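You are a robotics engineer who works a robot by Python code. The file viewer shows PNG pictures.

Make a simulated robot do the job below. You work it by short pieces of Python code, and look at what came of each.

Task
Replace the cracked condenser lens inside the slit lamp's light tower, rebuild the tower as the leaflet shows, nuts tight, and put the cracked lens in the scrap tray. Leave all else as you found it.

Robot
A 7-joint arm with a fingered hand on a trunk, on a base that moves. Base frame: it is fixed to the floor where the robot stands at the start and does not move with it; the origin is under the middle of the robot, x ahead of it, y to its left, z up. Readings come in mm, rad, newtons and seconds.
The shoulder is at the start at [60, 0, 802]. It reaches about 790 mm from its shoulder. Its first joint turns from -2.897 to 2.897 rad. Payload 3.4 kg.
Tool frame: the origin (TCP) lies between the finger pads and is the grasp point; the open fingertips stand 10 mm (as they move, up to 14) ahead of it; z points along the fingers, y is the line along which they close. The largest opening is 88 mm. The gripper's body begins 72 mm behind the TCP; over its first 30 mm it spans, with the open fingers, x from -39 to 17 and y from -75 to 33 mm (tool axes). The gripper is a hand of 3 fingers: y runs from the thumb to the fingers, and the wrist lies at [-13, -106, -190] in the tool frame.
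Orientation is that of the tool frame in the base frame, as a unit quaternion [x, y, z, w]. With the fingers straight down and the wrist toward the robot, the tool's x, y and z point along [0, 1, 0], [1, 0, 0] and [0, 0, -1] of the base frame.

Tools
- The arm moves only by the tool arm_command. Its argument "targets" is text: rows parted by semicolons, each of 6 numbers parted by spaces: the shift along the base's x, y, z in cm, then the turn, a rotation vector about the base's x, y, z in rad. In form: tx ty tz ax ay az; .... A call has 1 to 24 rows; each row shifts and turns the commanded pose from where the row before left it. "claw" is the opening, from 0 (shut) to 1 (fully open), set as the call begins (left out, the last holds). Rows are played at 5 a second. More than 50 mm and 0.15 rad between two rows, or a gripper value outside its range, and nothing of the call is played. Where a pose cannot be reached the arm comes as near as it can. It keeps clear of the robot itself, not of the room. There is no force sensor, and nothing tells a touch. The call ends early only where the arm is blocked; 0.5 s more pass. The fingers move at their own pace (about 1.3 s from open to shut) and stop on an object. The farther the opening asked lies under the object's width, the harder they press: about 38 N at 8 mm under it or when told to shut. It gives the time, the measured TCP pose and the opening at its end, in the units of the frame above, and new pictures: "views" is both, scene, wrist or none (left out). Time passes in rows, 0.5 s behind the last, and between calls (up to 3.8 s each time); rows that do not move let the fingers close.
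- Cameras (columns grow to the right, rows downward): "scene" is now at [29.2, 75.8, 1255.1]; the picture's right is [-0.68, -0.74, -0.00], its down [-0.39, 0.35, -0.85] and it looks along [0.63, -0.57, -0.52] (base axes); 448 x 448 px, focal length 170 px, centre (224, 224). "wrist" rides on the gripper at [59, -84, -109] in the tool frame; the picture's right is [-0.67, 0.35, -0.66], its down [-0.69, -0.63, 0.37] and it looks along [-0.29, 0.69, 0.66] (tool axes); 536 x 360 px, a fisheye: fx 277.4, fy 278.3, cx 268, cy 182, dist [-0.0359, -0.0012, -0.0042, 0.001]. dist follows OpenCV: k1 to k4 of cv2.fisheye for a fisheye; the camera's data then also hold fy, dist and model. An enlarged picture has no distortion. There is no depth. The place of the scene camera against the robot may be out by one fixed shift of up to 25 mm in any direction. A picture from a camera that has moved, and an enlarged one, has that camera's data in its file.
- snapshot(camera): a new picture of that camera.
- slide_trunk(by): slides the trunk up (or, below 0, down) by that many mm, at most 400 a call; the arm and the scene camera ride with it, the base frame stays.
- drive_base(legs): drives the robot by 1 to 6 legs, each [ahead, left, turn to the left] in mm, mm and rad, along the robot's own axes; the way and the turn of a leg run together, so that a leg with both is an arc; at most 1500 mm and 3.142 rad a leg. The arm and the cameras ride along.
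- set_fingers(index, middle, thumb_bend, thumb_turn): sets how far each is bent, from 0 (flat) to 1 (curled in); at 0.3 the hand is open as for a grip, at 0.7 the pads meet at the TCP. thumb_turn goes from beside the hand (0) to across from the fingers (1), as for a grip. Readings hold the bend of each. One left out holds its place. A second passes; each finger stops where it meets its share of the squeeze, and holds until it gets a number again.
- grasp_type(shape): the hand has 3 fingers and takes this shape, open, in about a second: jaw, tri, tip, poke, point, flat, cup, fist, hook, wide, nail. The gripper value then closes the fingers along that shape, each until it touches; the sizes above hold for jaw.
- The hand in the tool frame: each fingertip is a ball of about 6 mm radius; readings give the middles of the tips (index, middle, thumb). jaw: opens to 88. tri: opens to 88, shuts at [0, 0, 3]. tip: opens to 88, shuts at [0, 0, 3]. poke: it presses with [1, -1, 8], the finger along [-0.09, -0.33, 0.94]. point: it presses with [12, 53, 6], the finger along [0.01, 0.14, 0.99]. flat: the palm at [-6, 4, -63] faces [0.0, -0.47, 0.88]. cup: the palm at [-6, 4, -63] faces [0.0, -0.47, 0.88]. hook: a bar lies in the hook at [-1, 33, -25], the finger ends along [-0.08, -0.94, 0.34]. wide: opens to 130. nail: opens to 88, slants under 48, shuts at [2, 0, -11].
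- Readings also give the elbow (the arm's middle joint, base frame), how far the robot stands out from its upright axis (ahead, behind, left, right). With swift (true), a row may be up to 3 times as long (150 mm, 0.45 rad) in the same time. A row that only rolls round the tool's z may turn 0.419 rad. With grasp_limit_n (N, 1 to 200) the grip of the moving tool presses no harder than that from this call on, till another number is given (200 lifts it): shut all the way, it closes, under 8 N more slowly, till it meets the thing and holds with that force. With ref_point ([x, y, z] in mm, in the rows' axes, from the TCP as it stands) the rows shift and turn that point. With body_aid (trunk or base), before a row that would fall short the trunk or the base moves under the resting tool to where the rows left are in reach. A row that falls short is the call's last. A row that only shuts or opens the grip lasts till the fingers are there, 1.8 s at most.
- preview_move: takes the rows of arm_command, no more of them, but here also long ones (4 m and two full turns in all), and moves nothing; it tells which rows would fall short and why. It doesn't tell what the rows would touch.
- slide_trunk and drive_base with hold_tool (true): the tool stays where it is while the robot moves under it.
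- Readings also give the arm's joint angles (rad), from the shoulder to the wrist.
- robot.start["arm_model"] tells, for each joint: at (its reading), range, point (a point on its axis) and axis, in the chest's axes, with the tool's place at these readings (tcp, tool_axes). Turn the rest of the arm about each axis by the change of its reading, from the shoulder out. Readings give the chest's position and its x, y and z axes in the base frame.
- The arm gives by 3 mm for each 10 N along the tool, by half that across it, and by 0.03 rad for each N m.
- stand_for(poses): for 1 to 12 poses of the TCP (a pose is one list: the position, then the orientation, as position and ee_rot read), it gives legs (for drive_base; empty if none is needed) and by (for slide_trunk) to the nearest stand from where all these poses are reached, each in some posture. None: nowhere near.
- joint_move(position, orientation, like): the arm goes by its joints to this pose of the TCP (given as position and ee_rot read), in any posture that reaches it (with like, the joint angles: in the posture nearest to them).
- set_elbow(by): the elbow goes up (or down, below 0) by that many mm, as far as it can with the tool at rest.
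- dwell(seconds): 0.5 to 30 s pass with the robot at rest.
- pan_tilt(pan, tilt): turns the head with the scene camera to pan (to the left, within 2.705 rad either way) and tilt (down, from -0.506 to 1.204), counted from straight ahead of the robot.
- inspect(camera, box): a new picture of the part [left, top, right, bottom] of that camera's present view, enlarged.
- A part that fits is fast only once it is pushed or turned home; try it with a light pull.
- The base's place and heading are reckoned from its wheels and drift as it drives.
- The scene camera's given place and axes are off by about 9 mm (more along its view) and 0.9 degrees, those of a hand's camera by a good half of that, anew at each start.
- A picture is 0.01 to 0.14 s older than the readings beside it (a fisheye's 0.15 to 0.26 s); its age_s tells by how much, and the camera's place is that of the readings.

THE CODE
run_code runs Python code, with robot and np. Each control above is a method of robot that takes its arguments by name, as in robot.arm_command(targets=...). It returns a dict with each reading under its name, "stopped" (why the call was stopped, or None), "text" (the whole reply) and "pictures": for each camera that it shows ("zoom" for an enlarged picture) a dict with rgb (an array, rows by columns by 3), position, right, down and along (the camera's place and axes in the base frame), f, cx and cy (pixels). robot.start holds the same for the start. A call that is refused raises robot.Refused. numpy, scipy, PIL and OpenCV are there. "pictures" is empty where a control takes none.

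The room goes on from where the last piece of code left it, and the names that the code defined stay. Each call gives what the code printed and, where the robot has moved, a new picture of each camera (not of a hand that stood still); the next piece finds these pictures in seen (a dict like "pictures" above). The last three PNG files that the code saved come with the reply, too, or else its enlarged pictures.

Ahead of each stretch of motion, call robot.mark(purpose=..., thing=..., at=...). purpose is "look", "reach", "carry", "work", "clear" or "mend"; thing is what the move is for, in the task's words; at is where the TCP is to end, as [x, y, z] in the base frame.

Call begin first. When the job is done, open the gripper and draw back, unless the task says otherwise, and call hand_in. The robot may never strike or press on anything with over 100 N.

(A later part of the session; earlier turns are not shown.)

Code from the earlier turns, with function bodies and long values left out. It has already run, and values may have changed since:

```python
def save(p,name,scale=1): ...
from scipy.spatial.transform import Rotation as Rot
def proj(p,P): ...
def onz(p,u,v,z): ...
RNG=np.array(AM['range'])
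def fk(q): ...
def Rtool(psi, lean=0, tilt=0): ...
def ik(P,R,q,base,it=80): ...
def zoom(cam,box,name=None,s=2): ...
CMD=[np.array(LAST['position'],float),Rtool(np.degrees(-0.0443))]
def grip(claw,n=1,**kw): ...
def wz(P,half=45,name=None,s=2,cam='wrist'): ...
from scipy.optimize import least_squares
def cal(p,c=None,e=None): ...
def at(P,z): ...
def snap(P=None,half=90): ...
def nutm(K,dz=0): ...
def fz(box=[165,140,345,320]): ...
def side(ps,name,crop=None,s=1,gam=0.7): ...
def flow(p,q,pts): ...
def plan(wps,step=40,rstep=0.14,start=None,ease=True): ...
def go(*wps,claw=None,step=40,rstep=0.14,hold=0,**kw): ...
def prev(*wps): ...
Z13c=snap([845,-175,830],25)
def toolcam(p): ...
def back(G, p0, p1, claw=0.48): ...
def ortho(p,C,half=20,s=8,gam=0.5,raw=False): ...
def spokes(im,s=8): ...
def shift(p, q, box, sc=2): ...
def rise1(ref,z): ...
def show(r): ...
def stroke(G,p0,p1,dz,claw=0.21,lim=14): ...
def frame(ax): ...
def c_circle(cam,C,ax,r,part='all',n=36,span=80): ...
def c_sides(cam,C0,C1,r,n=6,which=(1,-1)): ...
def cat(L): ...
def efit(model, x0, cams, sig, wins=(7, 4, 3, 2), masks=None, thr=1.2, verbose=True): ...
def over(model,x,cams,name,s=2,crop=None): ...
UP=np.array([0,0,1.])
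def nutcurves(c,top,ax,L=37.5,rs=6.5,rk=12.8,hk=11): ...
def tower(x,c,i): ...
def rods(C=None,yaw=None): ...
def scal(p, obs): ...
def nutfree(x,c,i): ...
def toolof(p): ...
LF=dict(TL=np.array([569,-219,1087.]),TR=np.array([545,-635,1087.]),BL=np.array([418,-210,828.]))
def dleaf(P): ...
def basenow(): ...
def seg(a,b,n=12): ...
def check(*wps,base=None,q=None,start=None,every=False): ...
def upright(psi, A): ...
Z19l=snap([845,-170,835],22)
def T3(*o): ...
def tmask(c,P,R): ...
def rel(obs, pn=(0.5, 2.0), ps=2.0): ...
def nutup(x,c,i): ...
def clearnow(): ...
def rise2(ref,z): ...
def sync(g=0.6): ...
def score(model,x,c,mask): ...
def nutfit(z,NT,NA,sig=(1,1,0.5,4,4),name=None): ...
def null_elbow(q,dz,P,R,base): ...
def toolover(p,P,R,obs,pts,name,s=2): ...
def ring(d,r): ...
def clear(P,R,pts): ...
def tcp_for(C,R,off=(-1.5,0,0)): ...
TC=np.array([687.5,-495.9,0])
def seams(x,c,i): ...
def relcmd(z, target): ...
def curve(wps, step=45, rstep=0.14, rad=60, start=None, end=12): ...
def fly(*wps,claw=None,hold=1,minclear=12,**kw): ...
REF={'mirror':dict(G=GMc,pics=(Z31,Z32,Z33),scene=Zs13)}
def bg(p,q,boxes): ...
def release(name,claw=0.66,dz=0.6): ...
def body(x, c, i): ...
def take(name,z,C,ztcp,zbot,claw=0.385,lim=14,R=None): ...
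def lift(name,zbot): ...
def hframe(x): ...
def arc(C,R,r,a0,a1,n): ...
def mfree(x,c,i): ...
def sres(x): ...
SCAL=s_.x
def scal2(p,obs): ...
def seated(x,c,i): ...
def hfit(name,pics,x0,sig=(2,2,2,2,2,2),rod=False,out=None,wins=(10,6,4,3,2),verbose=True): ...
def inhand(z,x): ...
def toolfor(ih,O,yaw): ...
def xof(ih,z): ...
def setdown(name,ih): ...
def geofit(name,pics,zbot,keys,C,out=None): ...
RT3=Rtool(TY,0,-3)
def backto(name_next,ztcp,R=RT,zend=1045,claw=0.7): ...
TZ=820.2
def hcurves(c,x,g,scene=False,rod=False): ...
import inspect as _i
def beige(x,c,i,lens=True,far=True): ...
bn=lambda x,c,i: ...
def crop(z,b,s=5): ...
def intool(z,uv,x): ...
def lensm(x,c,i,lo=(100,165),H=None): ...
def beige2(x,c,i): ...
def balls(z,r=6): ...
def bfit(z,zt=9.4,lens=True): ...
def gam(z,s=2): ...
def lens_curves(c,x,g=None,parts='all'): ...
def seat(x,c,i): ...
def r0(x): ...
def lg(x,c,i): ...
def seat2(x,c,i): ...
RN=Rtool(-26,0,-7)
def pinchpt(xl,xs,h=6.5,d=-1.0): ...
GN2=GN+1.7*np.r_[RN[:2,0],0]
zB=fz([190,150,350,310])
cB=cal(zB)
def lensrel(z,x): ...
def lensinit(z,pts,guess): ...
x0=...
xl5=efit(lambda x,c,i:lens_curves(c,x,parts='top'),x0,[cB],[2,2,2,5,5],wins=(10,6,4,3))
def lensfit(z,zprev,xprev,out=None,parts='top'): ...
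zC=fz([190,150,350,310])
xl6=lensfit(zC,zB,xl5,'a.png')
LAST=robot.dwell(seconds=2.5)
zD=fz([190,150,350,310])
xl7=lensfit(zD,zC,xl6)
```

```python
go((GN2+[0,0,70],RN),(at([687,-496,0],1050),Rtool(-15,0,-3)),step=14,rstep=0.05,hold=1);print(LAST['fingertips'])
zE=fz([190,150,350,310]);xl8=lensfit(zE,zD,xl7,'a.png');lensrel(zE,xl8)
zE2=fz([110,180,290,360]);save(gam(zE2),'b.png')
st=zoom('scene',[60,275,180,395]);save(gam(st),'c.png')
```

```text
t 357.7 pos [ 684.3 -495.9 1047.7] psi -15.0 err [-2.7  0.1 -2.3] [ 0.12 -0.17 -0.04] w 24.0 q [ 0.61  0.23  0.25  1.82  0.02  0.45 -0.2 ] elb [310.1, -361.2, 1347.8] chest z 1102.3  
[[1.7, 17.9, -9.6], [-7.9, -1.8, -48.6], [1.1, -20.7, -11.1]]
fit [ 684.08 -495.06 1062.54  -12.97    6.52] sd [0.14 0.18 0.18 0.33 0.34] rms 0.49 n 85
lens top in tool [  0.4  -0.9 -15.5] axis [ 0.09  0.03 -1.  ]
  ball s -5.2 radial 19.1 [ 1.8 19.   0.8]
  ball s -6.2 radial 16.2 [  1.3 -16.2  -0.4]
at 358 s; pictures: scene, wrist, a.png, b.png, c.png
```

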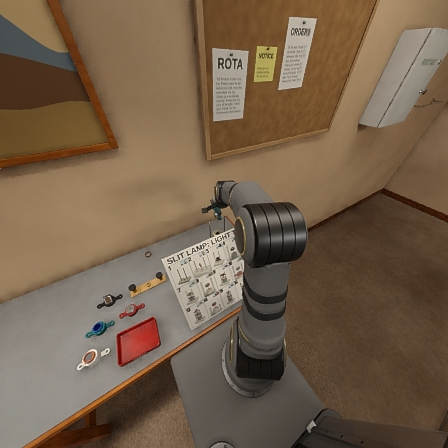

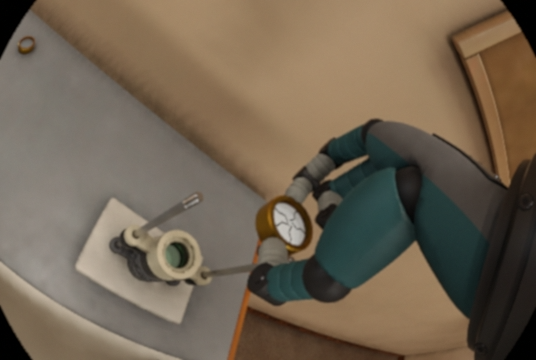

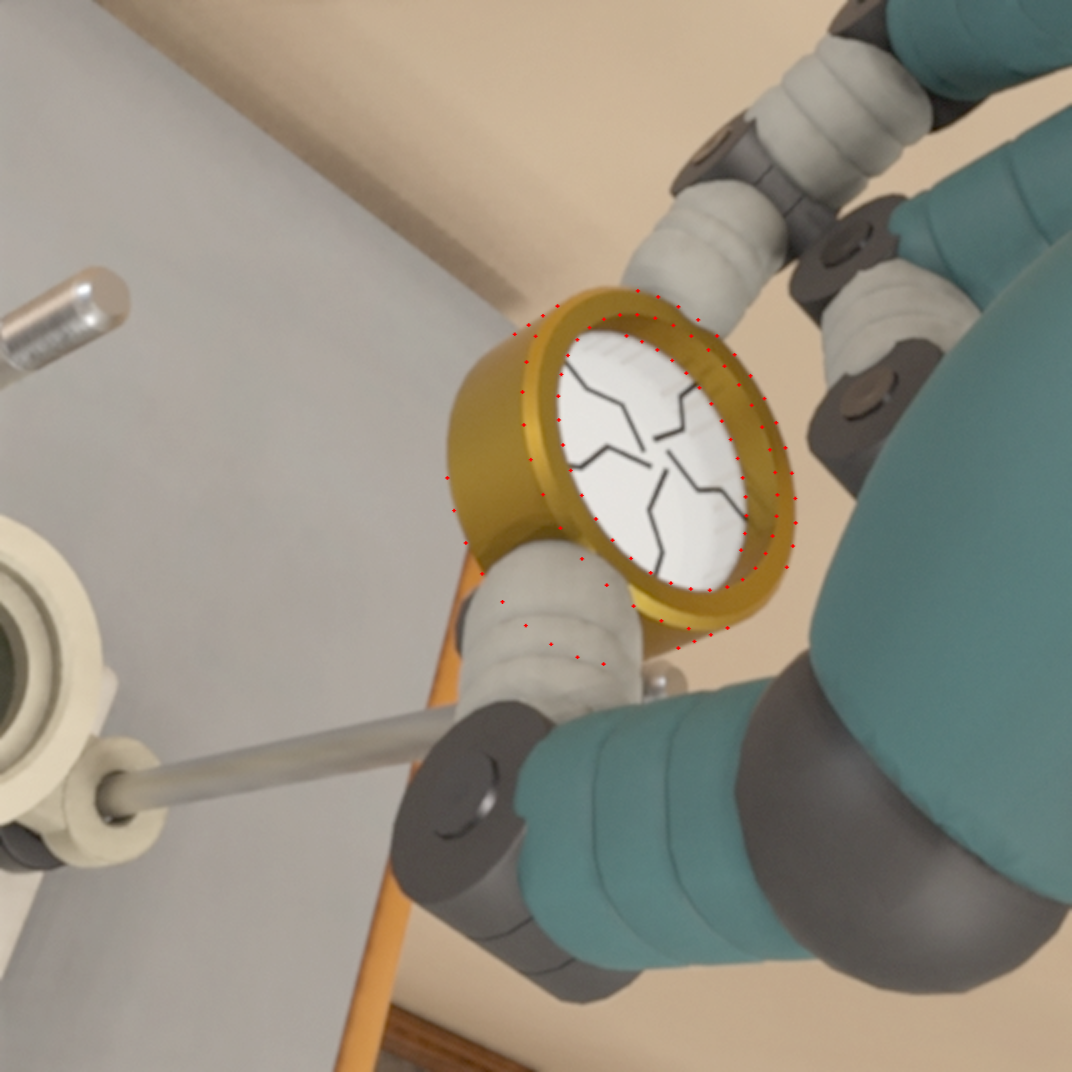

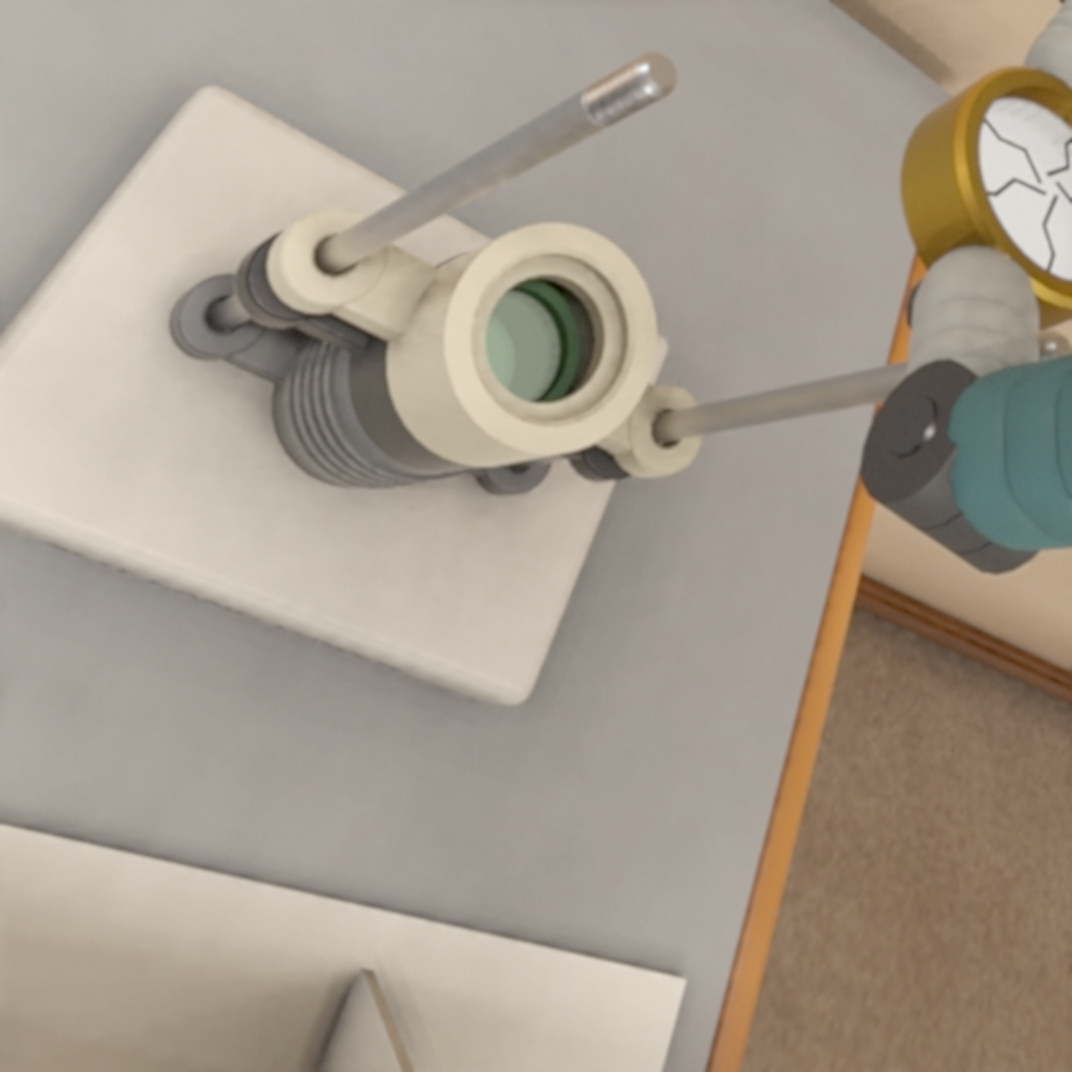

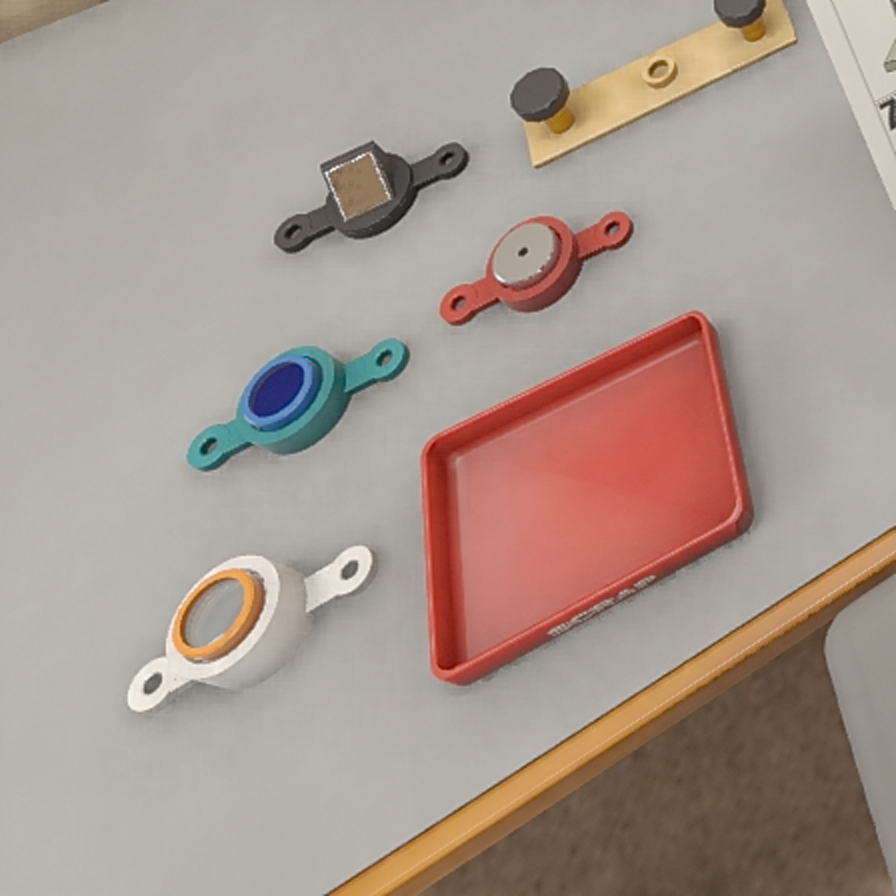

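```python
def ear(n,s):
    x=REF[n]['x'];O,R=hframe(x);return O+s*38.3*R[:,1]+8.8*UP
ct=scal2(st,[(ear('red',1),(459,303)),(ear('red',-1),(615,229)),(ear('teal',1),(208,446)),(ear('teal',-1),(388,358)),(ear('white',1),(151,683)),(ear('white',-1),(353,568))])
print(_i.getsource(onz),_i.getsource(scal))
for z in (838,845):
    print(z,[onz(ct,u/2,v/2,z).round() for u,v in ((428,447),(703,315),(746,505),(440,672))])
print('floor',[onz(ct,u/2,v/2,823).round() for u,v in ((456,459),(698,345))],'bottom',[onz(ct,u/2,v/2,821).round() for u,v in ((458,686),(748,528))])
P,R=toolof(zE);O,Rl=hframe(np.r_[xl8[:5],0]);LA=R.T@Rl[:,2];LT=R.T@(O-P);print(LA,LT)
```

```text
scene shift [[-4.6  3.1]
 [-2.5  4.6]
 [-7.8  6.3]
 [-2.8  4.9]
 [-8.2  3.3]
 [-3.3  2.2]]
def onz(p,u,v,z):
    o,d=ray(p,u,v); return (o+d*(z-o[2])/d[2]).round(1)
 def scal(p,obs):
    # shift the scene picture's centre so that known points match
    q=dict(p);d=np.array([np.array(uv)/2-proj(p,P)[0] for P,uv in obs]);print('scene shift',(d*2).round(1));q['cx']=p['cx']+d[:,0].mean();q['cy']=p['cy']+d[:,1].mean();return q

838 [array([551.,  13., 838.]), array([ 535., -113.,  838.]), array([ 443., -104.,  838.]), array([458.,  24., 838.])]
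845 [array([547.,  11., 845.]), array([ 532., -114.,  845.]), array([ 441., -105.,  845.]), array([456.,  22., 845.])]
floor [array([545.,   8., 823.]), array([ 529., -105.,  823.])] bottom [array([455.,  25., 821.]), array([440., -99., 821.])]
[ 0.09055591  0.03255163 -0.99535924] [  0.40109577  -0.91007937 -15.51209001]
at 358 s; pictures: none, as the robot has not moved
```

```python
RS=upright(-55,LA);LB=LT-12*LA
PS=np.array([499,-50,823.])-RS@LB;print(PS)
wp=((at([690,-470,0],1075),Rtool(-15,0,-2)),([685,-130,1080],Rtool(-25)),([580,-55,1020],Rtool(-42)),(PS+[0,0,95],RS),(PS+[0,0,12],RS))
check(*wp)
fly(*wp,step=38)
print(LAST['fingertips'])
zF=fz([150,110,370,330]);xl9=lensfit(zF,zE,xl8,'a.png');lensrel(zF,xl9)
sF=zoom('scene',[105,305,175,375]);save(gam(sF),'b.png')
```

```text
[500.63404943 -50.58338401 819.55320084]
{'upper': 211, 'fore': 126, 'wrist': 86, 'cam': 86, 'palm': 97, 'fing': 62, '-err': 0, 'q6': 49, 'q4': 164} end q [-0.75  0.79  0.43  1.91 -1.09  1.14  2.86] elbow [ 384. -165. 1263.]
path 21 {'upper': 211, 'fore': 130, 'wrist': 87, 'cam': 89, 'palm': 100, 'fing': 62, 'reach': 99}
t 362.8 pos [499.4 -51.5 829.3] psi -54.9 err [-1.2 -0.9 -2.3] [0.09 0.04 0.21] w 24.0 q [-0.73  0.8   0.44  1.91 -1.11  1.14  2.87] elb [386.7, -167.7, 1259.2] chest z 1102.9  
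[[1.7, 17.9, -9.6], [-7.9, -1.8, -48.6], [1.1, -20.7, -11.1]]
fit [498.33 -50.72 842.99   0.19  -0.71] sd [0.05 0.33 0.3  0.48 0.52] rms 0.61 n 86
lens top in tool [ -0.2   0.1 -15. ] axis [ 0.08  0.03 -1.  ]
  ball s -4.7 radial 18.1 [ 2.3 17.9  0.7]
  ball s -5.5 radial 17.4 [  1.8 -17.3  -0.3]
at 363 s; pictures: scene, wrist, a.png, b.png
```

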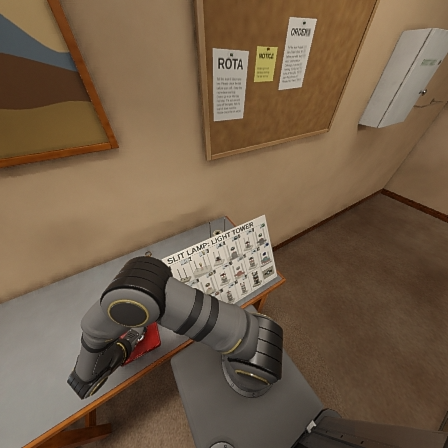

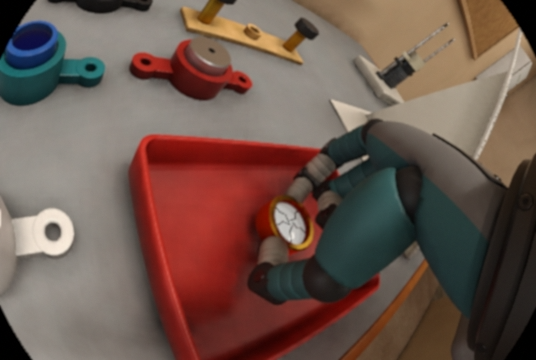

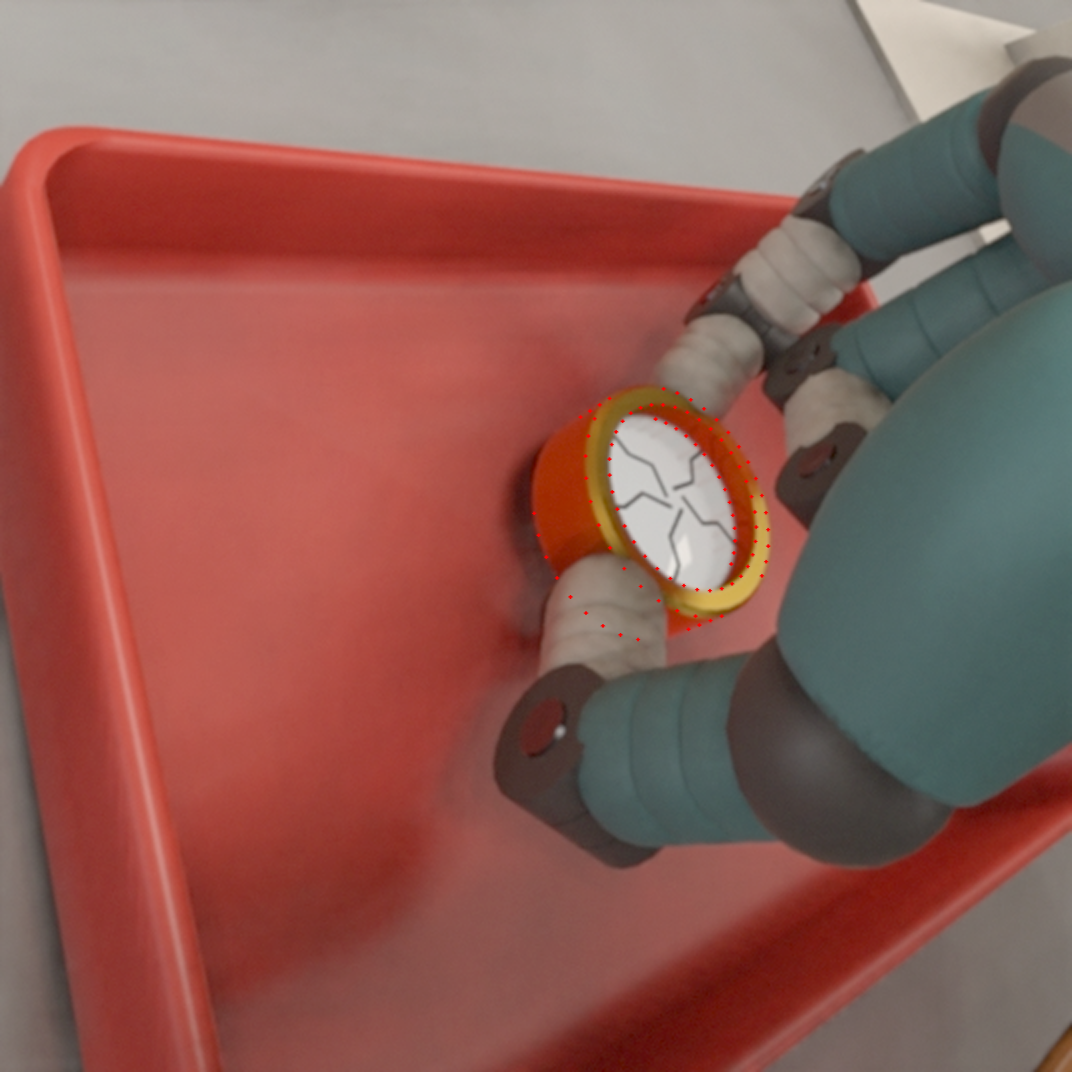

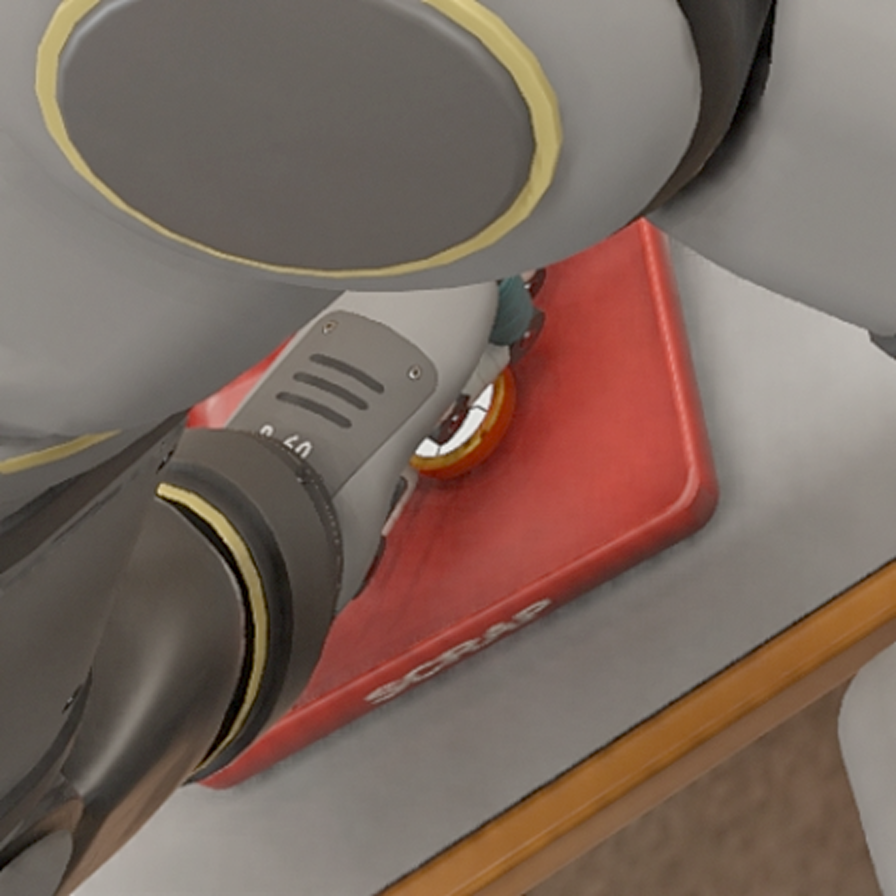

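```python
go((CMD[0]-[0,0,8],RS,4),hold=1)
robot.mark(purpose='clear',thing='cracked lens',at=list(CMD[0]+[0,0,120]))
grip(0.46,n=2);print(LAST['fingertips'])
zG=fz([150,110,370,330]);xl10=lensfit(zG,zF,xl9,'a.png');lensrel(zG,xl10)
# spare lens: what the stored pictures give
for nm in ('Z13c','Z19l'):
    z=globals()[nm];print(nm,z['rgb'].shape,z['position'].round())
save(np.hstack([gam(Z13c,1),gam(Z19l,1)]) if Z13c['rgb'].shape==Z19l['rgb'].shape else gam(Z19l,1),'b.png')
```

```text
t 363.9 pos [498.8 -50.3 821.1] psi -54.9 err [-1.8  0.3 -2.5] [ 0.12 -0.07  0.21] w 24.7 q [-0.74  0.82  0.43  1.9  -1.12  1.13  2.88] elb [388.9, -163.2, 1256.5] chest z 1103.0  
t 365.3 pos [499.1 -51.2 820. ] psi -54.9 err [-1.5 -0.6 -3.6] [0.09 0.04 0.21] w 40.8 q [-0.74  0.82  0.43  1.91 -1.12  1.13  2.88] elb [387.4, -162.8, 1257.3] chest z 1102.9  
[[1.1, 25.7, -10.1], [-7.5, -3.2, -41.2], [-0.4, -26.7, -10.4]]
fit [498.06 -52.51 832.74  13.4    0.91] sd [0.06 0.4  0.36 0.51 0.52] rms 0.97 n 82
lens top in tool [ -2.    2.  -12.4] axis [ 0.02  0.14 -0.99]
  ball s 1.2 radial 23.9 [ 3.1 23.5  3.4]
  ball s -6.8 radial 24.7 [  1.8 -24.4  -3.5]
Z13c (536, 536, 3) [ 596. -510. 1194.]
Z19l (536, 536, 3) [ 684.   20. 1067.]
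at 365 s; pictures: scene, wrist, a.png, b.png
```

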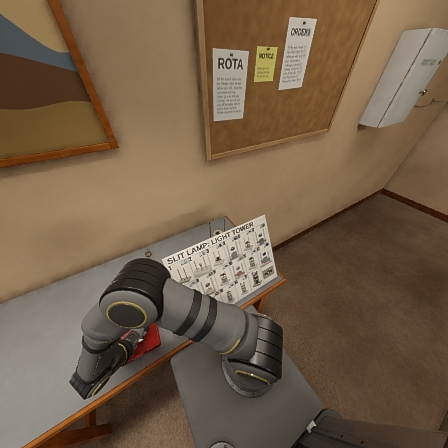

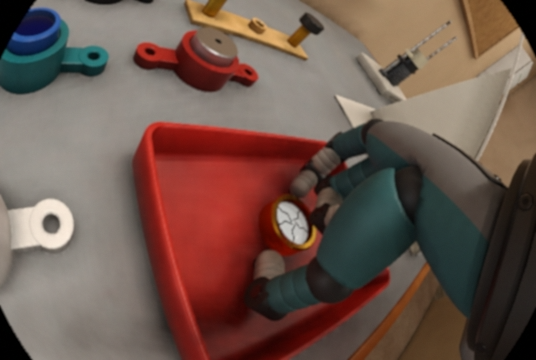

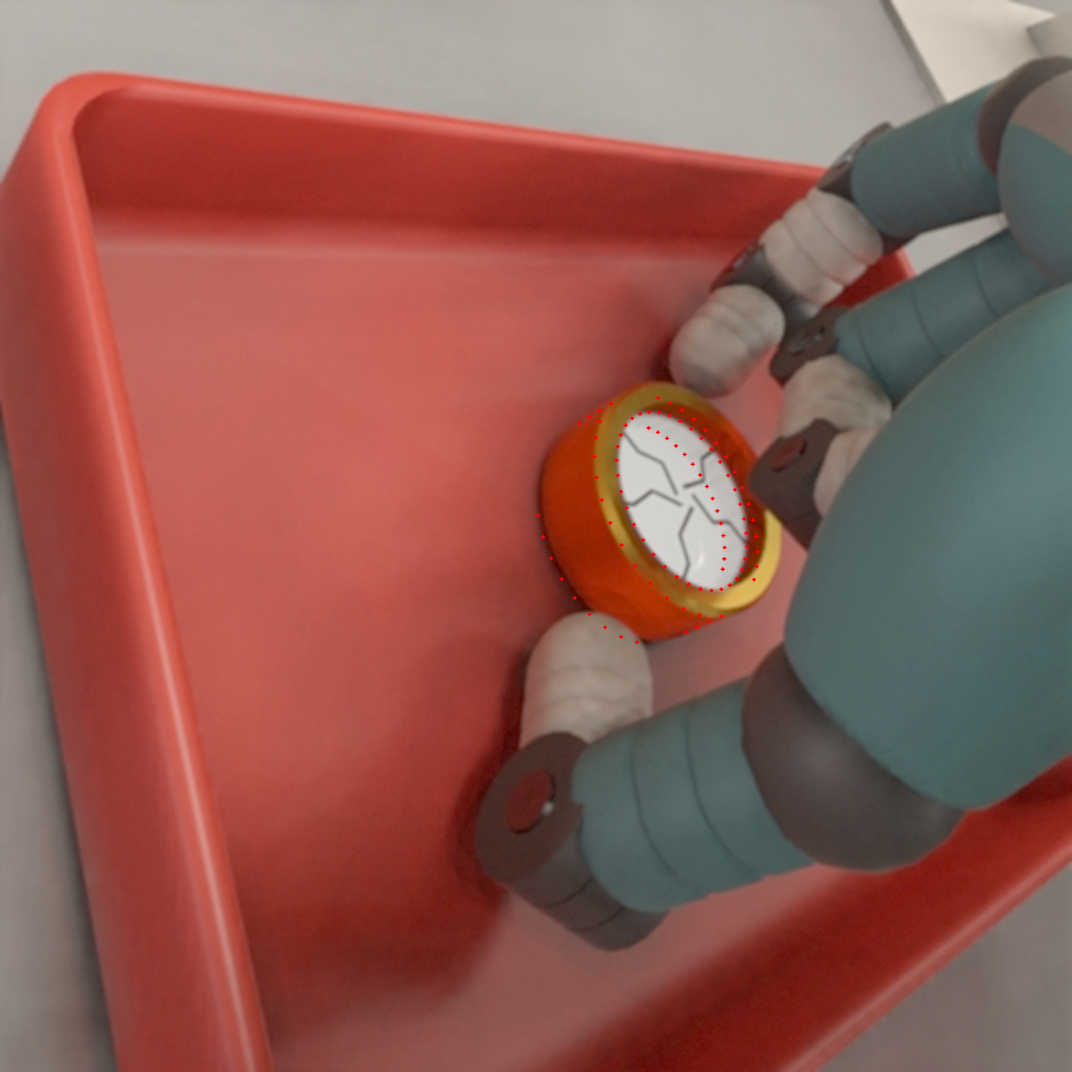

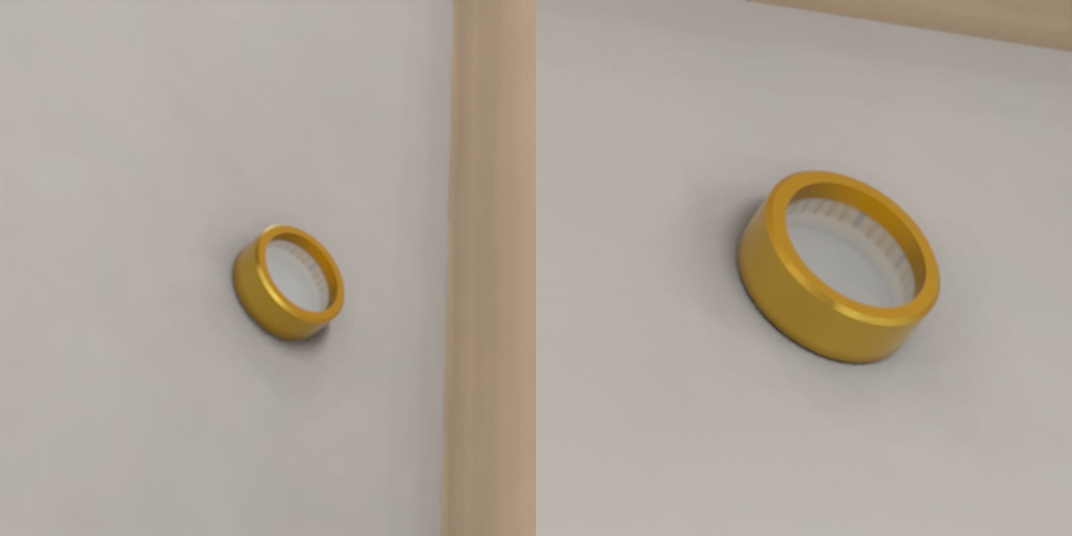

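```python
for z,uv,wall in ((Z13c,(301,273),((455,20),(445,500))),(Z19l,(853-536,247),((760-536,3),(1065-536,50)))):
    c=cal(z);print(onz(c,uv[0],uv[1],TZ+12),[onz(c,u,v,TZ) for u,v in wall])
print(basenow(),LAST['joint angles'],LF)
print([ (j['range']) for j in robot.start['arm_model']['joints']] if 'joints' in robot.start['arm_model'] else robot.start['arm_model'])
```

```text
[ 848.1 -177.5  832.2] [array([917.7, -34.6, 820.2]), array([ 907.3, -221.9,  820.2])]
[ 849.5 -175.5  832.2] [array([ 909.2, -191.5,  820.2]), array([ 905.1, -258.8,  820.2])]
(174.2, -306.9, np.float64(-0.04441521524691084), 1102.9) [-0.742, 0.824, 0.429, 1.906, -1.119, 1.133, 2.885] {'TL': array([ 569., -219., 1087.]), 'TR': array([ 545., -635., 1087.]), 'BL': array([ 418., -210.,  828.])}
{'at': [0.87458, 0.34104, -0.39916, 0.44296, 0.81612, 1.97257, -0.7456], 'range': [[-2.86234, 2.86234], [-1.46608, 2.05949], [-2.56563, 2.56563], [0.03491, 2.56563], [-2.86234, 2.86234], [-2.00713, 2.00713], [-3.00197, 3.00197]], 'point': [[60.4, 0.0, -153.2], [60.5, 0.0, 0.3], [77.3, -20.1, 73.9], [125.3, -98.2, 235.1], [150.8, -135.8, 329.9], [215.2, -267.6, 481.8], [257.3, -267.7, 425.9]], 'axis': [[-0.0006, 0.0001, -1.0], [0.7673, 0.6413, -0.0004], [0.2151, -0.2567, 0.9422], [0.9418, 0.3098, -0.1305], [0.3051, -0.6244, 0.7191], [0.5423, 0.7346, 0.4078], [0.6012, -0.0002, -0.7991]], 'slides': [False, False, False, False, False, False, False], 'tcp': [321.0, -255.0, 291.9], 'tool_axes': [[0.0002, 1.0, -0.0001], [1.0, -0.0002, -0.0008], [-0.0008, -0.0001, -1.0]]}
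at 365 s; pictures: none, as the robot has not moved
```

```python
SPARE=np.array([849,-176.5,TZ])
b0=basenow()
def stand(dy,dx=0,dz=0): return (b0[0]+dy*np.sin(-b0[2])+dx,b0[1]+dy*np.cos(b0[2]),b0[2],b0[3]+dz)
qn=np.array(LAST['joint angles'])
for dy in (80,110,140,170,200):
    b=stand(dy);print('--- dy',dy)
    for ps in (-40,-55):
        Rs=Rtool(ps,0,-3);st0=(CMD[0]+[0,dy,0],CMD[1])
        print(ps,end=' ');q=check((st0[0]+[0,0,130],CMD[1]),([760,-110,950],Rs),(at(SPARE,900),Rs),(at(SPARE,832),Rs),base=b,q=qn,start=st0)
    print('tower',end=' ');q=check((at(SPARE,900),Rs),([760,-140,1080],Rtool(-25)),([690,-440,1075],RT3),(at(TC,1050),RT3),(at(TC,946),RT3),base=b,q=q,start=(at(SPARE,832),Rs))
    q=check((at(TC,1090),RT3),base=b,q=q,start=(at(TC,946),RT3))
    for nm,Gn,hi in (('L',np.array([690.6,-457.3,1051.5]),70),('R',np.array([684,-533.6,1051.5]),60)):
        print(nm,end=' ');q1=check((Gn,Rtool(hi)),base=b,q=q,start=(at(TC,1090),RT3));print(' ',end=' ');check((Gn,Rtool(-125)),base=b,q=q1,start=(Gn,Rtool(hi)))
```

```text
--- dy 80
-40 {'upper': 52, 'fore': 11, 'wrist': 153, 'cam': 254, 'palm': 158, 'fing': 164, '-err': 0, 'q6': 89, 'q4': 87} end q [-0.13  1.27  0.3   0.87 -1.11  0.89  1.48] elbow [ 495. -198. 1150.]
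-55 {'upper': 34, 'fore': 19, 'wrist': 162, 'cam': 267, 'palm': 155, 'fing': 159, '-err': 0, 'q6': 116, 'q4': 49} end q [-0.21  1.46  0.3   0.49 -1.02  1.16  1.53] elbow [ 495. -176. 1100.]
tower {'upper': 41, 'fore': 15, 'wrist': 15, 'cam': 22, 'palm': 55, 'fing': 75, '-err': 0, 'q6': 33, 'q4': 56} end q [ 1.11  0.66  0.64  1.69 -0.14  0.33 -0.54] elbow [ 331. -387. 1292.]
{'upper': 245, 'fore': 36, 'wrist': 30, 'cam': 21, 'palm': 55, 'fing': 75, '-err': 0, 'q6': 38, 'q4': 150} end q [ 1.18  0.45  0.75  1.5  -0.05  0.7  -0.51] elbow [ 307. -349. 1327.]
L {'upper': 157, 'fore': 98, 'wrist': 103, 'cam': 74, 'palm': 112, 'fing': 76, '-err': 0, 'q6': 75, 'q4': 72} end q [ 0.95  1.08  0.98  0.72 -0.17  1.63 -1.6 ] elbow [ 393. -414. 1209.]
  {'upper': 74, 'fore': 64, 'wrist': 122, 'cam': 79, 'palm': 93, 'fing': 71, '-err': -43, 'q6': 179, 'q4': 18} end q [ 0.82  1.09  1.35  1.07 -1.53  2.01 -3.  ] elbow [ 416. -386. 1216.]
R {'upper': 96, 'fore': 67, 'wrist': 100, 'cam': 68, 'palm': 110, 'fing': 75, '-err': -12, 'q6': 76, 'q4': 42} end q [ 0.92  1.19  0.94  0.42 -0.21  1.72 -1.58] elbow [ 431. -401. 1154.]
  {'upper': 65, 'fore': 57, 'wrist': 112, 'cam': 71, 'palm': 90, 'fing': 69, '-err': -40, 'q6': 178, 'q4': 18} end q [ 0.9   1.08  1.27  1.   -1.57  1.95 -3.  ] elbow [ 403. -400. 1216.]
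--- dy 110
-40 {'upper': 62, 'fore': 24, 'wrist': 159, 'cam': 256, 'palm': 170, 'fing': 179, '-err': 0, 'q6': 83, 'q4': 94} end q [-0.07  1.22  0.28  0.94 -1.11  0.83  1.48] elbow [ 495. -183. 1161.]
-55 {'upper': 47, 'fore': 30, 'wrist': 169, 'cam': 273, 'palm': 168, 'fing': 173, '-err': 0, 'q6': 108, 'q4': 65} end q [-0.14  1.37  0.28  0.65 -1.03  1.08  1.56] elbow [ 499. -165. 1122.]
tower {'upper': 55, 'fore': 15, 'wrist': 15, 'cam': 22, 'palm': 55, 'fing': 75, '-err': 0, 'q6': 38, 'q4': 70} end q [ 1.16  0.73  0.67  1.59 -0.17  0.38 -0.58] elbow [ 329. -373. 1279.]
{'upper': 245, 'fore': 36, 'wrist': 30, 'cam': 21, 'palm': 55, 'fing': 75, '-err': 0, 'q6': 44, 'q4': 140} end q [ 1.2   0.53  0.77  1.4  -0.09  0.75 -0.55] elbow [ 311. -337. 1315.]
L {'upper': 101, 'fore': 71, 'wrist': 103, 'cam': 74, 'palm': 112, 'fing': 76, '-err': 0, 'q6': 80, 'q4': 24} end q [ 0.77  1.25  0.94  0.24 -0.24  1.87 -1.68] elbow [ 434. -365. 1166.]
  {'upper': 82, 'fore': 69, 'wrist': 122, 'cam': 79, 'palm': 93, 'fing': 71, '-err': -35, 'q6': 201, 'q4': 3} end q [ 0.86  1.09  1.33  1.05 -1.56  2.01 -3.  ] elbow [ 412. -363. 1216.]
R {'upper': 134, 'fore': 85, 'wrist': 100, 'cam': 68, 'palm': 110, 'fing': 75, '-err': -32, 'q6': 81, 'q4': 15} end q [ 0.84  1.29  0.95  0.15 -0.28  1.86 -1.64] elbow [ 394. -398. 1180.]
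  {'upper': 68, 'fore': 60, 'wrist': 112, 'cam': 71, 'palm': 90, 'fing': 69, '-err': -58, 'q6': 190, 'q4': 15} end q [ 0.9   1.09  1.22  0.92 -1.57  1.9  -3.  ] elbow [ 404. -372. 1214.]
--- dy 140
-40 {'upper': 73, 'fore': 37, 'wrist': 162, 'cam': 256, 'palm': 180, 'fing': 191, '-err': 0, 'q6': 78, 'q4': 100} end q [-0.02  1.19  0.26  1.   -1.1   0.78  1.46] elbow [ 495. -167. 1168.]
-55 {'upper': 60, 'fore': 43, 'wrist': 173, 'cam': 276, 'palm': 177, 'fing': 184, '-err': 0, 'q6': 102, 'q4': 75} end q [-0.08  1.32  0.26  0.75 -1.03  1.02  1.56] elbow [ 501. -151. 1136.]
tower {'upper': 68, 'fore': 15, 'wrist': 15, 'cam': 22, 'palm': 55, 'fing': 75, '-err': 0, 'q6': 45, 'q4': 79} end q [ 1.19  0.81  0.69  1.48 -0.2   0.45 -0.62] elbow [ 329. -358. 1264.]
{'upper': 246, 'fore': 36, 'wrist': 30, 'cam': 21, 'palm': 55, 'fing': 75, '-err': 0, 'q6': 50, 'q4': 128} end q [ 1.21  0.62  0.77  1.28 -0.13  0.81 -0.58] elbow [ 317. -325. 1301.]
L {'upper': 113, 'fore': 77, 'wrist': 103, 'cam': 74, 'palm': 112, 'fing': 76, '-err': -19, 'q6': 87, 'q4': 3} end q [ 0.71  1.32  1.01  0.03 -0.36  1.97 -1.73] elbow [ 420. -349. 1172.]
  {'upper': 71, 'fore': 61, 'wrist': 122, 'cam': 79, 'palm': 93, 'fing': 71, '-err': -38, 'q6': 197, 'q4': 3} end q [ 0.87  1.09  1.29  1.01 -1.57  1.97 -3.  ] elbow [ 410. -337. 1216.]
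R {'upper': 108, 'fore': 70, 'wrist': 100, 'cam': 68, 'palm': 110, 'fing': 75, '-err': -50, 'q6': 88, 'q4': 45} end q [ 1.01  1.21  1.01  0.45 -0.3   1.73 -1.62] elbow [ 419. -356. 1154.]
  {'upper': 80, 'fore': 61, 'wrist': 109, 'cam': 71, 'palm': 90, 'fing': 69, '-err': -74, 'q6': 179, 'q4': 27} end q [ 0.88  1.1   1.17  0.82 -1.57  1.86 -3.  ] elbow [ 408. -342. 1210.]
--- dy 170
-40 {'upper': 84, 'fore': 49, 'wrist': 164, 'cam': 256, 'palm': 182, 'fing': 201, '-err': 0, 'q6': 73, 'q4': 103} end q [ 0.03  1.17  0.24  1.03 -1.1   0.73  1.43] elbow [ 495. -150. 1173.]
-55 {'upper': 74, 'fore': 56, 'wrist': 176, 'cam': 277, 'palm': 184, 'fing': 193, '-err': 0, 'q6': 96, 'q4': 81} end q [-0.03  1.29  0.24  0.81 -1.02  0.96  1.54] elbow [ 502. -135. 1144.]
tower {'upper': 82, 'fore': 15, 'wrist': 15, 'cam': 22, 'palm': 55, 'fing': 75, '-err': 0, 'q6': 52, 'q4': 85} end q [ 1.22  0.89  0.72  1.36 -0.23  0.52 -0.66] elbow [ 330. -341. 1247.]
{'upper': 241, 'fore': 36, 'wrist': 30, 'cam': 21, 'palm': 55, 'fing': 75, '-err': 0, 'q6': 57, 'q4': 114} end q [ 1.21  0.72  0.78  1.14 -0.18  0.88 -0.61] elbow [ 324. -312. 1284.]
L {'upper': 124, 'fore': 79, 'wrist': 103, 'cam': 74, 'palm': 112, 'fing': 76, '-err': -38, 'q6': 94, 'q4': 7} end q [ 0.76  1.32  1.07  0.07 -0.41  1.97 -1.75] elbow [ 412. -328. 1172.]
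  {'upper': 82, 'fore': 66, 'wrist': 121, 'cam': 79, 'palm': 93, 'fing': 71, '-err': -45, 'q6': 193, 'q4': 7} end q [ 0.88  1.09  1.24  0.94 -1.57  1.93 -3.  ] elbow [ 410. -308. 1214.]
R {'upper': 149, 'fore': 83, 'wrist': 100, 'cam': 68, 'palm': 110, 'fing': 75, '-err': -73, 'q6': 96, 'q4': 14} end q [ 0.9   1.31  1.    0.14 -0.35  1.87 -1.68] elbow [ 385. -348. 1175.]
  {'upper': 87, 'fore': 66, 'wrist': 104, 'cam': 71, 'palm': 90, 'fing': 69, '-err': -94, 'q6': 182, 'q4': 3} end q [ 0.86  1.12  1.11  0.7  -1.57  1.82 -3.  ] elbow [ 416. -310. 1202.]
--- dy 200
-40 {'upper': 96, 'fore': 60, 'wrist': 164, 'cam': 256, 'palm': 183, 'fing': 209, '-err': 0, 'q6': 68, 'q4': 105} end q [ 0.08  1.16  0.23  1.05 -1.08  0.68  1.39] elbow [ 495. -134. 1176.]
-55 {'upper': 87, 'fore': 69, 'wrist': 177, 'cam': 277, 'palm': 190, 'fing': 201, '-err': 0, 'q6': 91, 'q4': 85} end q [ 0.02  1.27  0.22  0.85 -1.02  0.91  1.52] elbow [ 502. -119. 1149.]
tower {'upper': 95, 'fore': 14, 'wrist': 15, 'cam': 22, 'palm': 55, 'fing': 75, '-err': 0, 'q6': 59, 'q4': 88} end q [ 1.23  0.98  0.74  1.21 -0.26  0.61 -0.7 ] elbow [ 334. -323. 1228.]
{'upper': 227, 'fore': 36, 'wrist': 30, 'cam': 21, 'palm': 55, 'fing': 75, '-err': 0, 'q6': 66, 'q4': 96} end q [ 1.19  0.82  0.79  0.96 -0.22  0.96 -0.64] elbow [ 336. -297. 1262.]
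L {'upper': 140, 'fore': 82, 'wrist': 103, 'cam': 74, 'palm': 112, 'fing': 76, '-err': -59, 'q6': 104, 'q4': 16} end q [ 0.84  1.3   1.06  0.16 -0.4   1.94 -1.76] elbow [ 398. -309. 1177.]
  {'upper': 76, 'fore': 64, 'wrist': 118, 'cam': 79, 'palm': 93, 'fing': 71, '-err': -69, 'q6': 188, 'q4': 16} end q [ 0.87  1.09  1.18  0.85 -1.57  1.88 -3.  ] elbow [ 413. -279. 1211.]
R {'upper': 108, 'fore': 70, 'wrist': 98, 'cam': 68, 'palm': 110, 'fing': 75, '-err': -93, 'q6': 106, 'q4': 38} end q [ 1.04  1.25  1.08  0.38 -0.39  1.79 -1.65] elbow [ 419. -300. 1148.]
  {'upper': 72, 'fore': 57, 'wrist': 102, 'cam': 71, 'palm': 90, 'fing': 69, '-err': -108, 'q6': 178, 'q4': 21} end q [ 0.81  1.16  1.04  0.53 -1.57  1.78 -3.  ] elbow [ 428. -276. 1190.]
at 365 s; pictures: none, as the robot has not moved
```

```python
def ik3(P,R,q,base,q3,it=200):
    bx,by,bh,cz=base;Rb=Rot.from_euler('z',bh).as_matrix();Pc=Rb.T@(np.array(P,float)-[bx,by,cz]);Rc=Rb.T@R;q=np.array(q,float);q[2]=q3;I=[0,1,3,4,5,6]
    for i in range(it):
        t,Rt,pts,axs=fk(q);e=np.r_[(Pc-t)/200,Rot.from_matrix(Rc@Rt.T).as_rotvec()]
        if np.linalg.norm(e)<1e-4:break
        J=np.vstack([np.cross(axs,t-pts).T/200,axs.T])[:,I];dq=J.T@np.linalg.solve(J@J.T+1e-3*np.eye(6),e)
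        q[I]+=dq*min(1,.2/np.abs(dq).max());q=np.clip(q,RNG[:,0],RNG[:,1])
    return q,np.linalg.norm(e[:3])*200,pts@Rb.T+[bx,by,cz]
for ps in (-25,-35,-45):
    Rs=Rtool(ps,0,-3);q=np.array([-0.2,1.3,.3,.8,-1.1,.9,1.5])
    for q3 in (0,-.4,-.7,-1.0,-1.3):
        q,e,pts=ik3(at(SPARE,831),Rs,q,b0,q3);c=clear(at(SPARE,831),Rs,pts)
        print(ps,q.round(2),'err',round(e,1),'elbow',pts[3].round(),{k:round(c[k]) for k in ('upper','fore')})
```

```text
-25 [-0.37  1.28  0.    0.81 -0.74  0.73  1.23] err 0.0 elbow [ 480. -226. 1145.] {'upper': 58, 'fore': -13}
-25 [-0.54  1.31 -0.4   0.81 -0.22  0.66  1.03] err 0.0 elbow [ 470. -198. 1139.] {'upper': 66, 'fore': 3}
-25 [-0.65  1.38 -0.7   0.81  0.2   0.66  0.86] err 0.0 elbow [ 461. -179. 1127.] {'upper': 72, 'fore': 14}
-25 [-0.74  1.48 -1.    0.81  0.63  0.71  0.69] err 0.0 elbow [ 453. -164. 1108.] {'upper': 75, 'fore': 23}
-25 [-0.8   1.61 -1.3   0.81  1.02  0.79  0.57] err 0.0 elbow [ 446. -155. 1084.] {'upper': 73, 'fore': 28}
-35 [-0.39  1.39  0.    0.6  -0.71  0.92  1.32] err 0.0 elbow [ 481. -220. 1117.] {'upper': 43, 'fore': -13}
-35 [-0.52  1.41 -0.4   0.6  -0.25  0.87  1.2 ] err 0.0 elbow [ 474. -201. 1113.] {'upper': 49, 'fore': 1}
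-35 [-0.61  1.46 -0.7   0.6   0.12  0.86  1.09] err 0.0 elbow [ 468. -189. 1105.] {'upper': 52, 'fore': 9}
-35 [-0.67  1.54 -1.    0.6   0.48  0.88  0.98] err 0.0 elbow [ 463. -180. 1093.] {'upper': 54, 'fore': 15}
-35 [-0.71  1.63 -1.3   0.6   0.84  0.94  0.9 ] err 0.0 elbow [ 459. -175. 1078.] {'upper': 52, 'fore': 18}
-45 [-0.41  1.65  0.    0.11 -0.65  1.2   1.32] err 5.4 elbow [ 479. -216. 1076.] {'upper': 25, 'fore': -13}
-45 [-0.45  1.61 -0.4   0.2  -0.24  1.15  1.31] err 5.8 elbow [ 476. -208. 1087.] {'upper': 33, 'fore': -5}
-45 [-0.46  1.66 -0.7   0.13  0.07  1.18  1.28] err 5.6 elbow [ 475. -209. 1075.] {'upper': 27, 'fore': -7}
-45 [-0.45  1.69 -1.    0.09  0.37  1.2   1.28] err 5.0 elbow [ 476. -211. 1070.] {'upper': 24, 'fore': -9}
-45 [-0.5   1.69 -1.3   0.18  0.69  1.18  1.24] err 5.3 elbow [ 471. -199. 1071.] {'upper': 31, 'fore': 0}
at 365 s; pictures: none, as the robot has not moved
```

```python
print(LAST['text'][-700:])
sl=zoom('scene',[0,288,160,448]);save(gam(sl),'a.png')
c=cal(sl,SCAL)
for uv in ((620,810),(560,690),(320,880)): print(uv,onz(c,uv[0]/2,uv[1]/2,30))
```

```text
time_s: 365.3
position: [499.1, -51.2, 820.0]
ee_rot: [0.952, 0.302, 0.048, 0.001]
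gripper_width: 40.8
shape: nail
bend: [0.59, 0.94, 0.38, 1.0]
fingertips: [[1.1, 25.7, -10.1], [-7.5, -3.2, -41.2], [-0.4, -26.7, -10.4]]
joint angles: [-0.742, 0.824, 0.429, 1.906, -1.119, 1.133, 2.885]
elbow: [387.4, -162.8, 1257.3]
joints allow a turn about the tool's z of: [2.094, -1.745]
trunk travel left (down, up): [-575.0, 15.0]
robot x, y, heading: [172.7, -305.6, -0.048]
stands out: [352.0, 260.0, 402.0, 269.0]
chest position: [174.2, -306.9, 1102.9]
chest axes: [[0.999, -0.0444, 0.0004], [0.0444, 0.999, -0.0011], [-0.0004, 0.0012, 1.0]]
head pan, tilt: [-0.548, 0.75]
(620, 810) [458.9 393.1  30. ]
(560, 690) [583.7 433.1  30. ]
(320, 880) [575.1 641.8  30. ]
at 365 s; pictures: a.png
```

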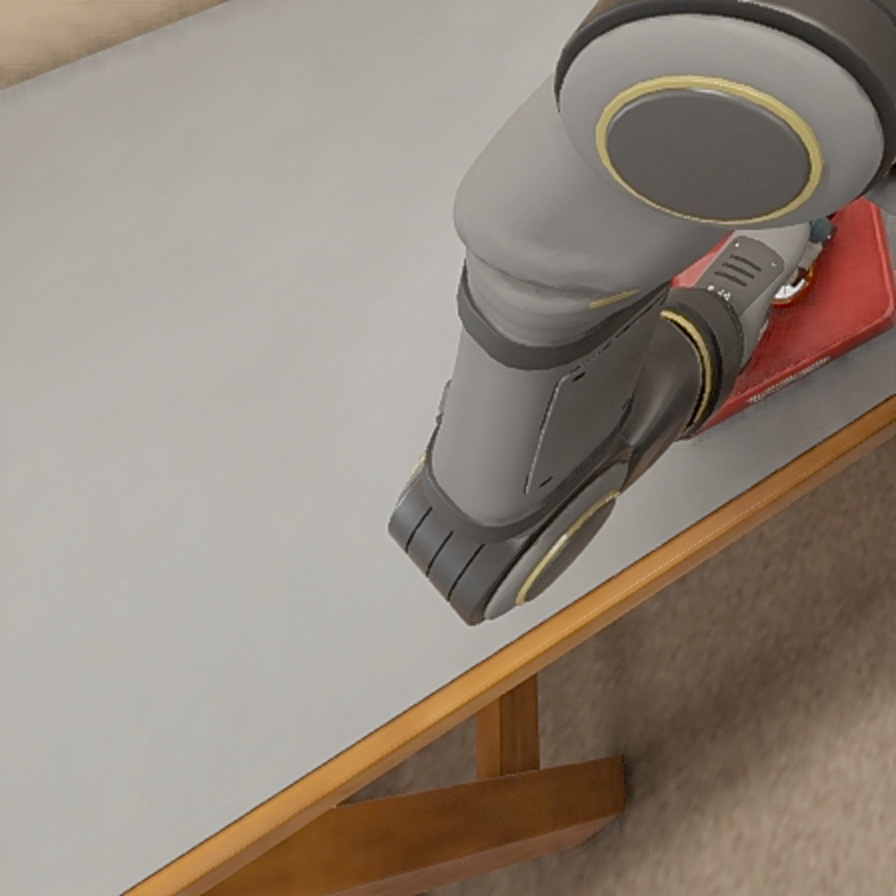

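```python
RG=Rtool(-45,0,-3)
W=np.array([690,-60,975.])
q=check((CMD[0]+[0,0,100],CMD[1]),(W,RG))
for dy in (40,80,120,160):
    q,e,pts=ik(W,RG,q,stand(dy));print(dy,q.round(2),{k:round(v) for k,v in clear(W,RG,pts).items()})
check(([830,-160,930],RG),(at(SPARE,880),RG),(at(SPARE,818),RG),base=stand(160),q=q,start=(W,RG))
```

```text
{'upper': 183, 'fore': 140, 'wrist': 153, 'cam': 253, 'palm': 115, 'fing': 109, '-err': 0, 'q6': 117, 'q4': 127} end q [-0.46  0.8   0.46  1.27 -1.01  1.34  1.88] elbow [ 419. -212. 1263.]
40 [-0.37  0.69  0.45  1.44 -1.01  1.25  1.89] {'upper': 202, 'fore': 154, 'wrist': 167, 'cam': 272, 'palm': 176, 'fing': 193}
80 [-0.28  0.6   0.45  1.59 -1.01  1.17  1.87] {'upper': 218, 'fore': 167, 'wrist': 167, 'cam': 272, 'palm': 176, 'fing': 193}
120 [-0.19  0.52  0.43  1.7  -1.01  1.08  1.85] {'upper': 233, 'fore': 178, 'wrist': 167, 'cam': 272, 'palm': 176, 'fing': 193}
160 [-0.11  0.45  0.41  1.8  -1.01  1.    1.81] {'upper': 248, 'fore': 187, 'wrist': 167, 'cam': 272, 'palm': 176, 'fing': 193}
{'upper': 69, 'fore': 43, 'wrist': 164, 'cam': 263, 'palm': 178, 'fing': 201, '-err': 0, 'q6': 82, 'q4': 94} end q [-0.    1.25  0.26  0.94 -1.11  0.82  1.5 ] elbow [ 500. -152. 1153.]
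at 365 s; pictures: none, as the robot has not moved
```

```python
fly((CMD[0]+[0,0,100],CMD[1]),(W,RG))
robot.mark(purpose='reach',thing='spare condenser lens',at=[849,-176,818])
sB0=zoom('scene',[130,200,250,320]);wB0=wz(at(SPARE,826),45);wB0['cmd']=[CMD[0].copy(),CMD[1].copy()]
LAST=robot.drive_base(legs=[[0,160,0]],hold_tool=True);print(LAST['text'][:900])
wB1=wz(at(SPARE,826),45)
save(np.hstack([gam(wB0,1),gam(wB1,1)]),'a.png')
```

```text
path 8 {'upper': 183, 'fore': 140, 'wrist': 153, 'cam': 253, 'palm': 115, 'fing': 110, 'reach': 99}
t 367.4 pos [689.2 -60.2 973.3] psi -45.2 err [-0.8 -0.2 -1.7] [-0.19  0.15 -0.18] w 40.3 q [-0.46  0.8   0.47  1.26 -1.01  1.35  1.88] elb [417.4, -215.4, 1262.2] chest z 1101.6  
time_s: 371.3
position: [690.1, -53.9, 974.2]
ee_rot: [0.923, 0.383, -0.025, 0.011]
gripper_width: 40.3
shape: nail
bend: [0.59, 0.93, 0.38, 1.0]
fingertips: [[1.1, 25.7, -10.1], [-8.0, -4.5, -39.9], [-0.4, -26.7, -10.4]]
joint angles: [-0.105, 0.454, 0.421, 1.801, -1.014, 1.0, 1.812]
elbow: [383.6, -124.9, 1322.4]
trunk travel left (down, up): [-575.0, 15.0]
robot x, y, heading: [182.0, -143.6, -0.047]
stands out: [552.0, 260.0, 247.0, 250.0]
chest position: [181.2, -142.1, 1102.1]
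chest axes: [[0.9991, -0.0421, 0.0002], [0.0421, 0.9991, -0.0006], [-0.0002, 0.0006, 1.0]]
head pan, tilt: [-0.548, 0.75]
at 371 s; pictures: scene, wrist, a.png
```

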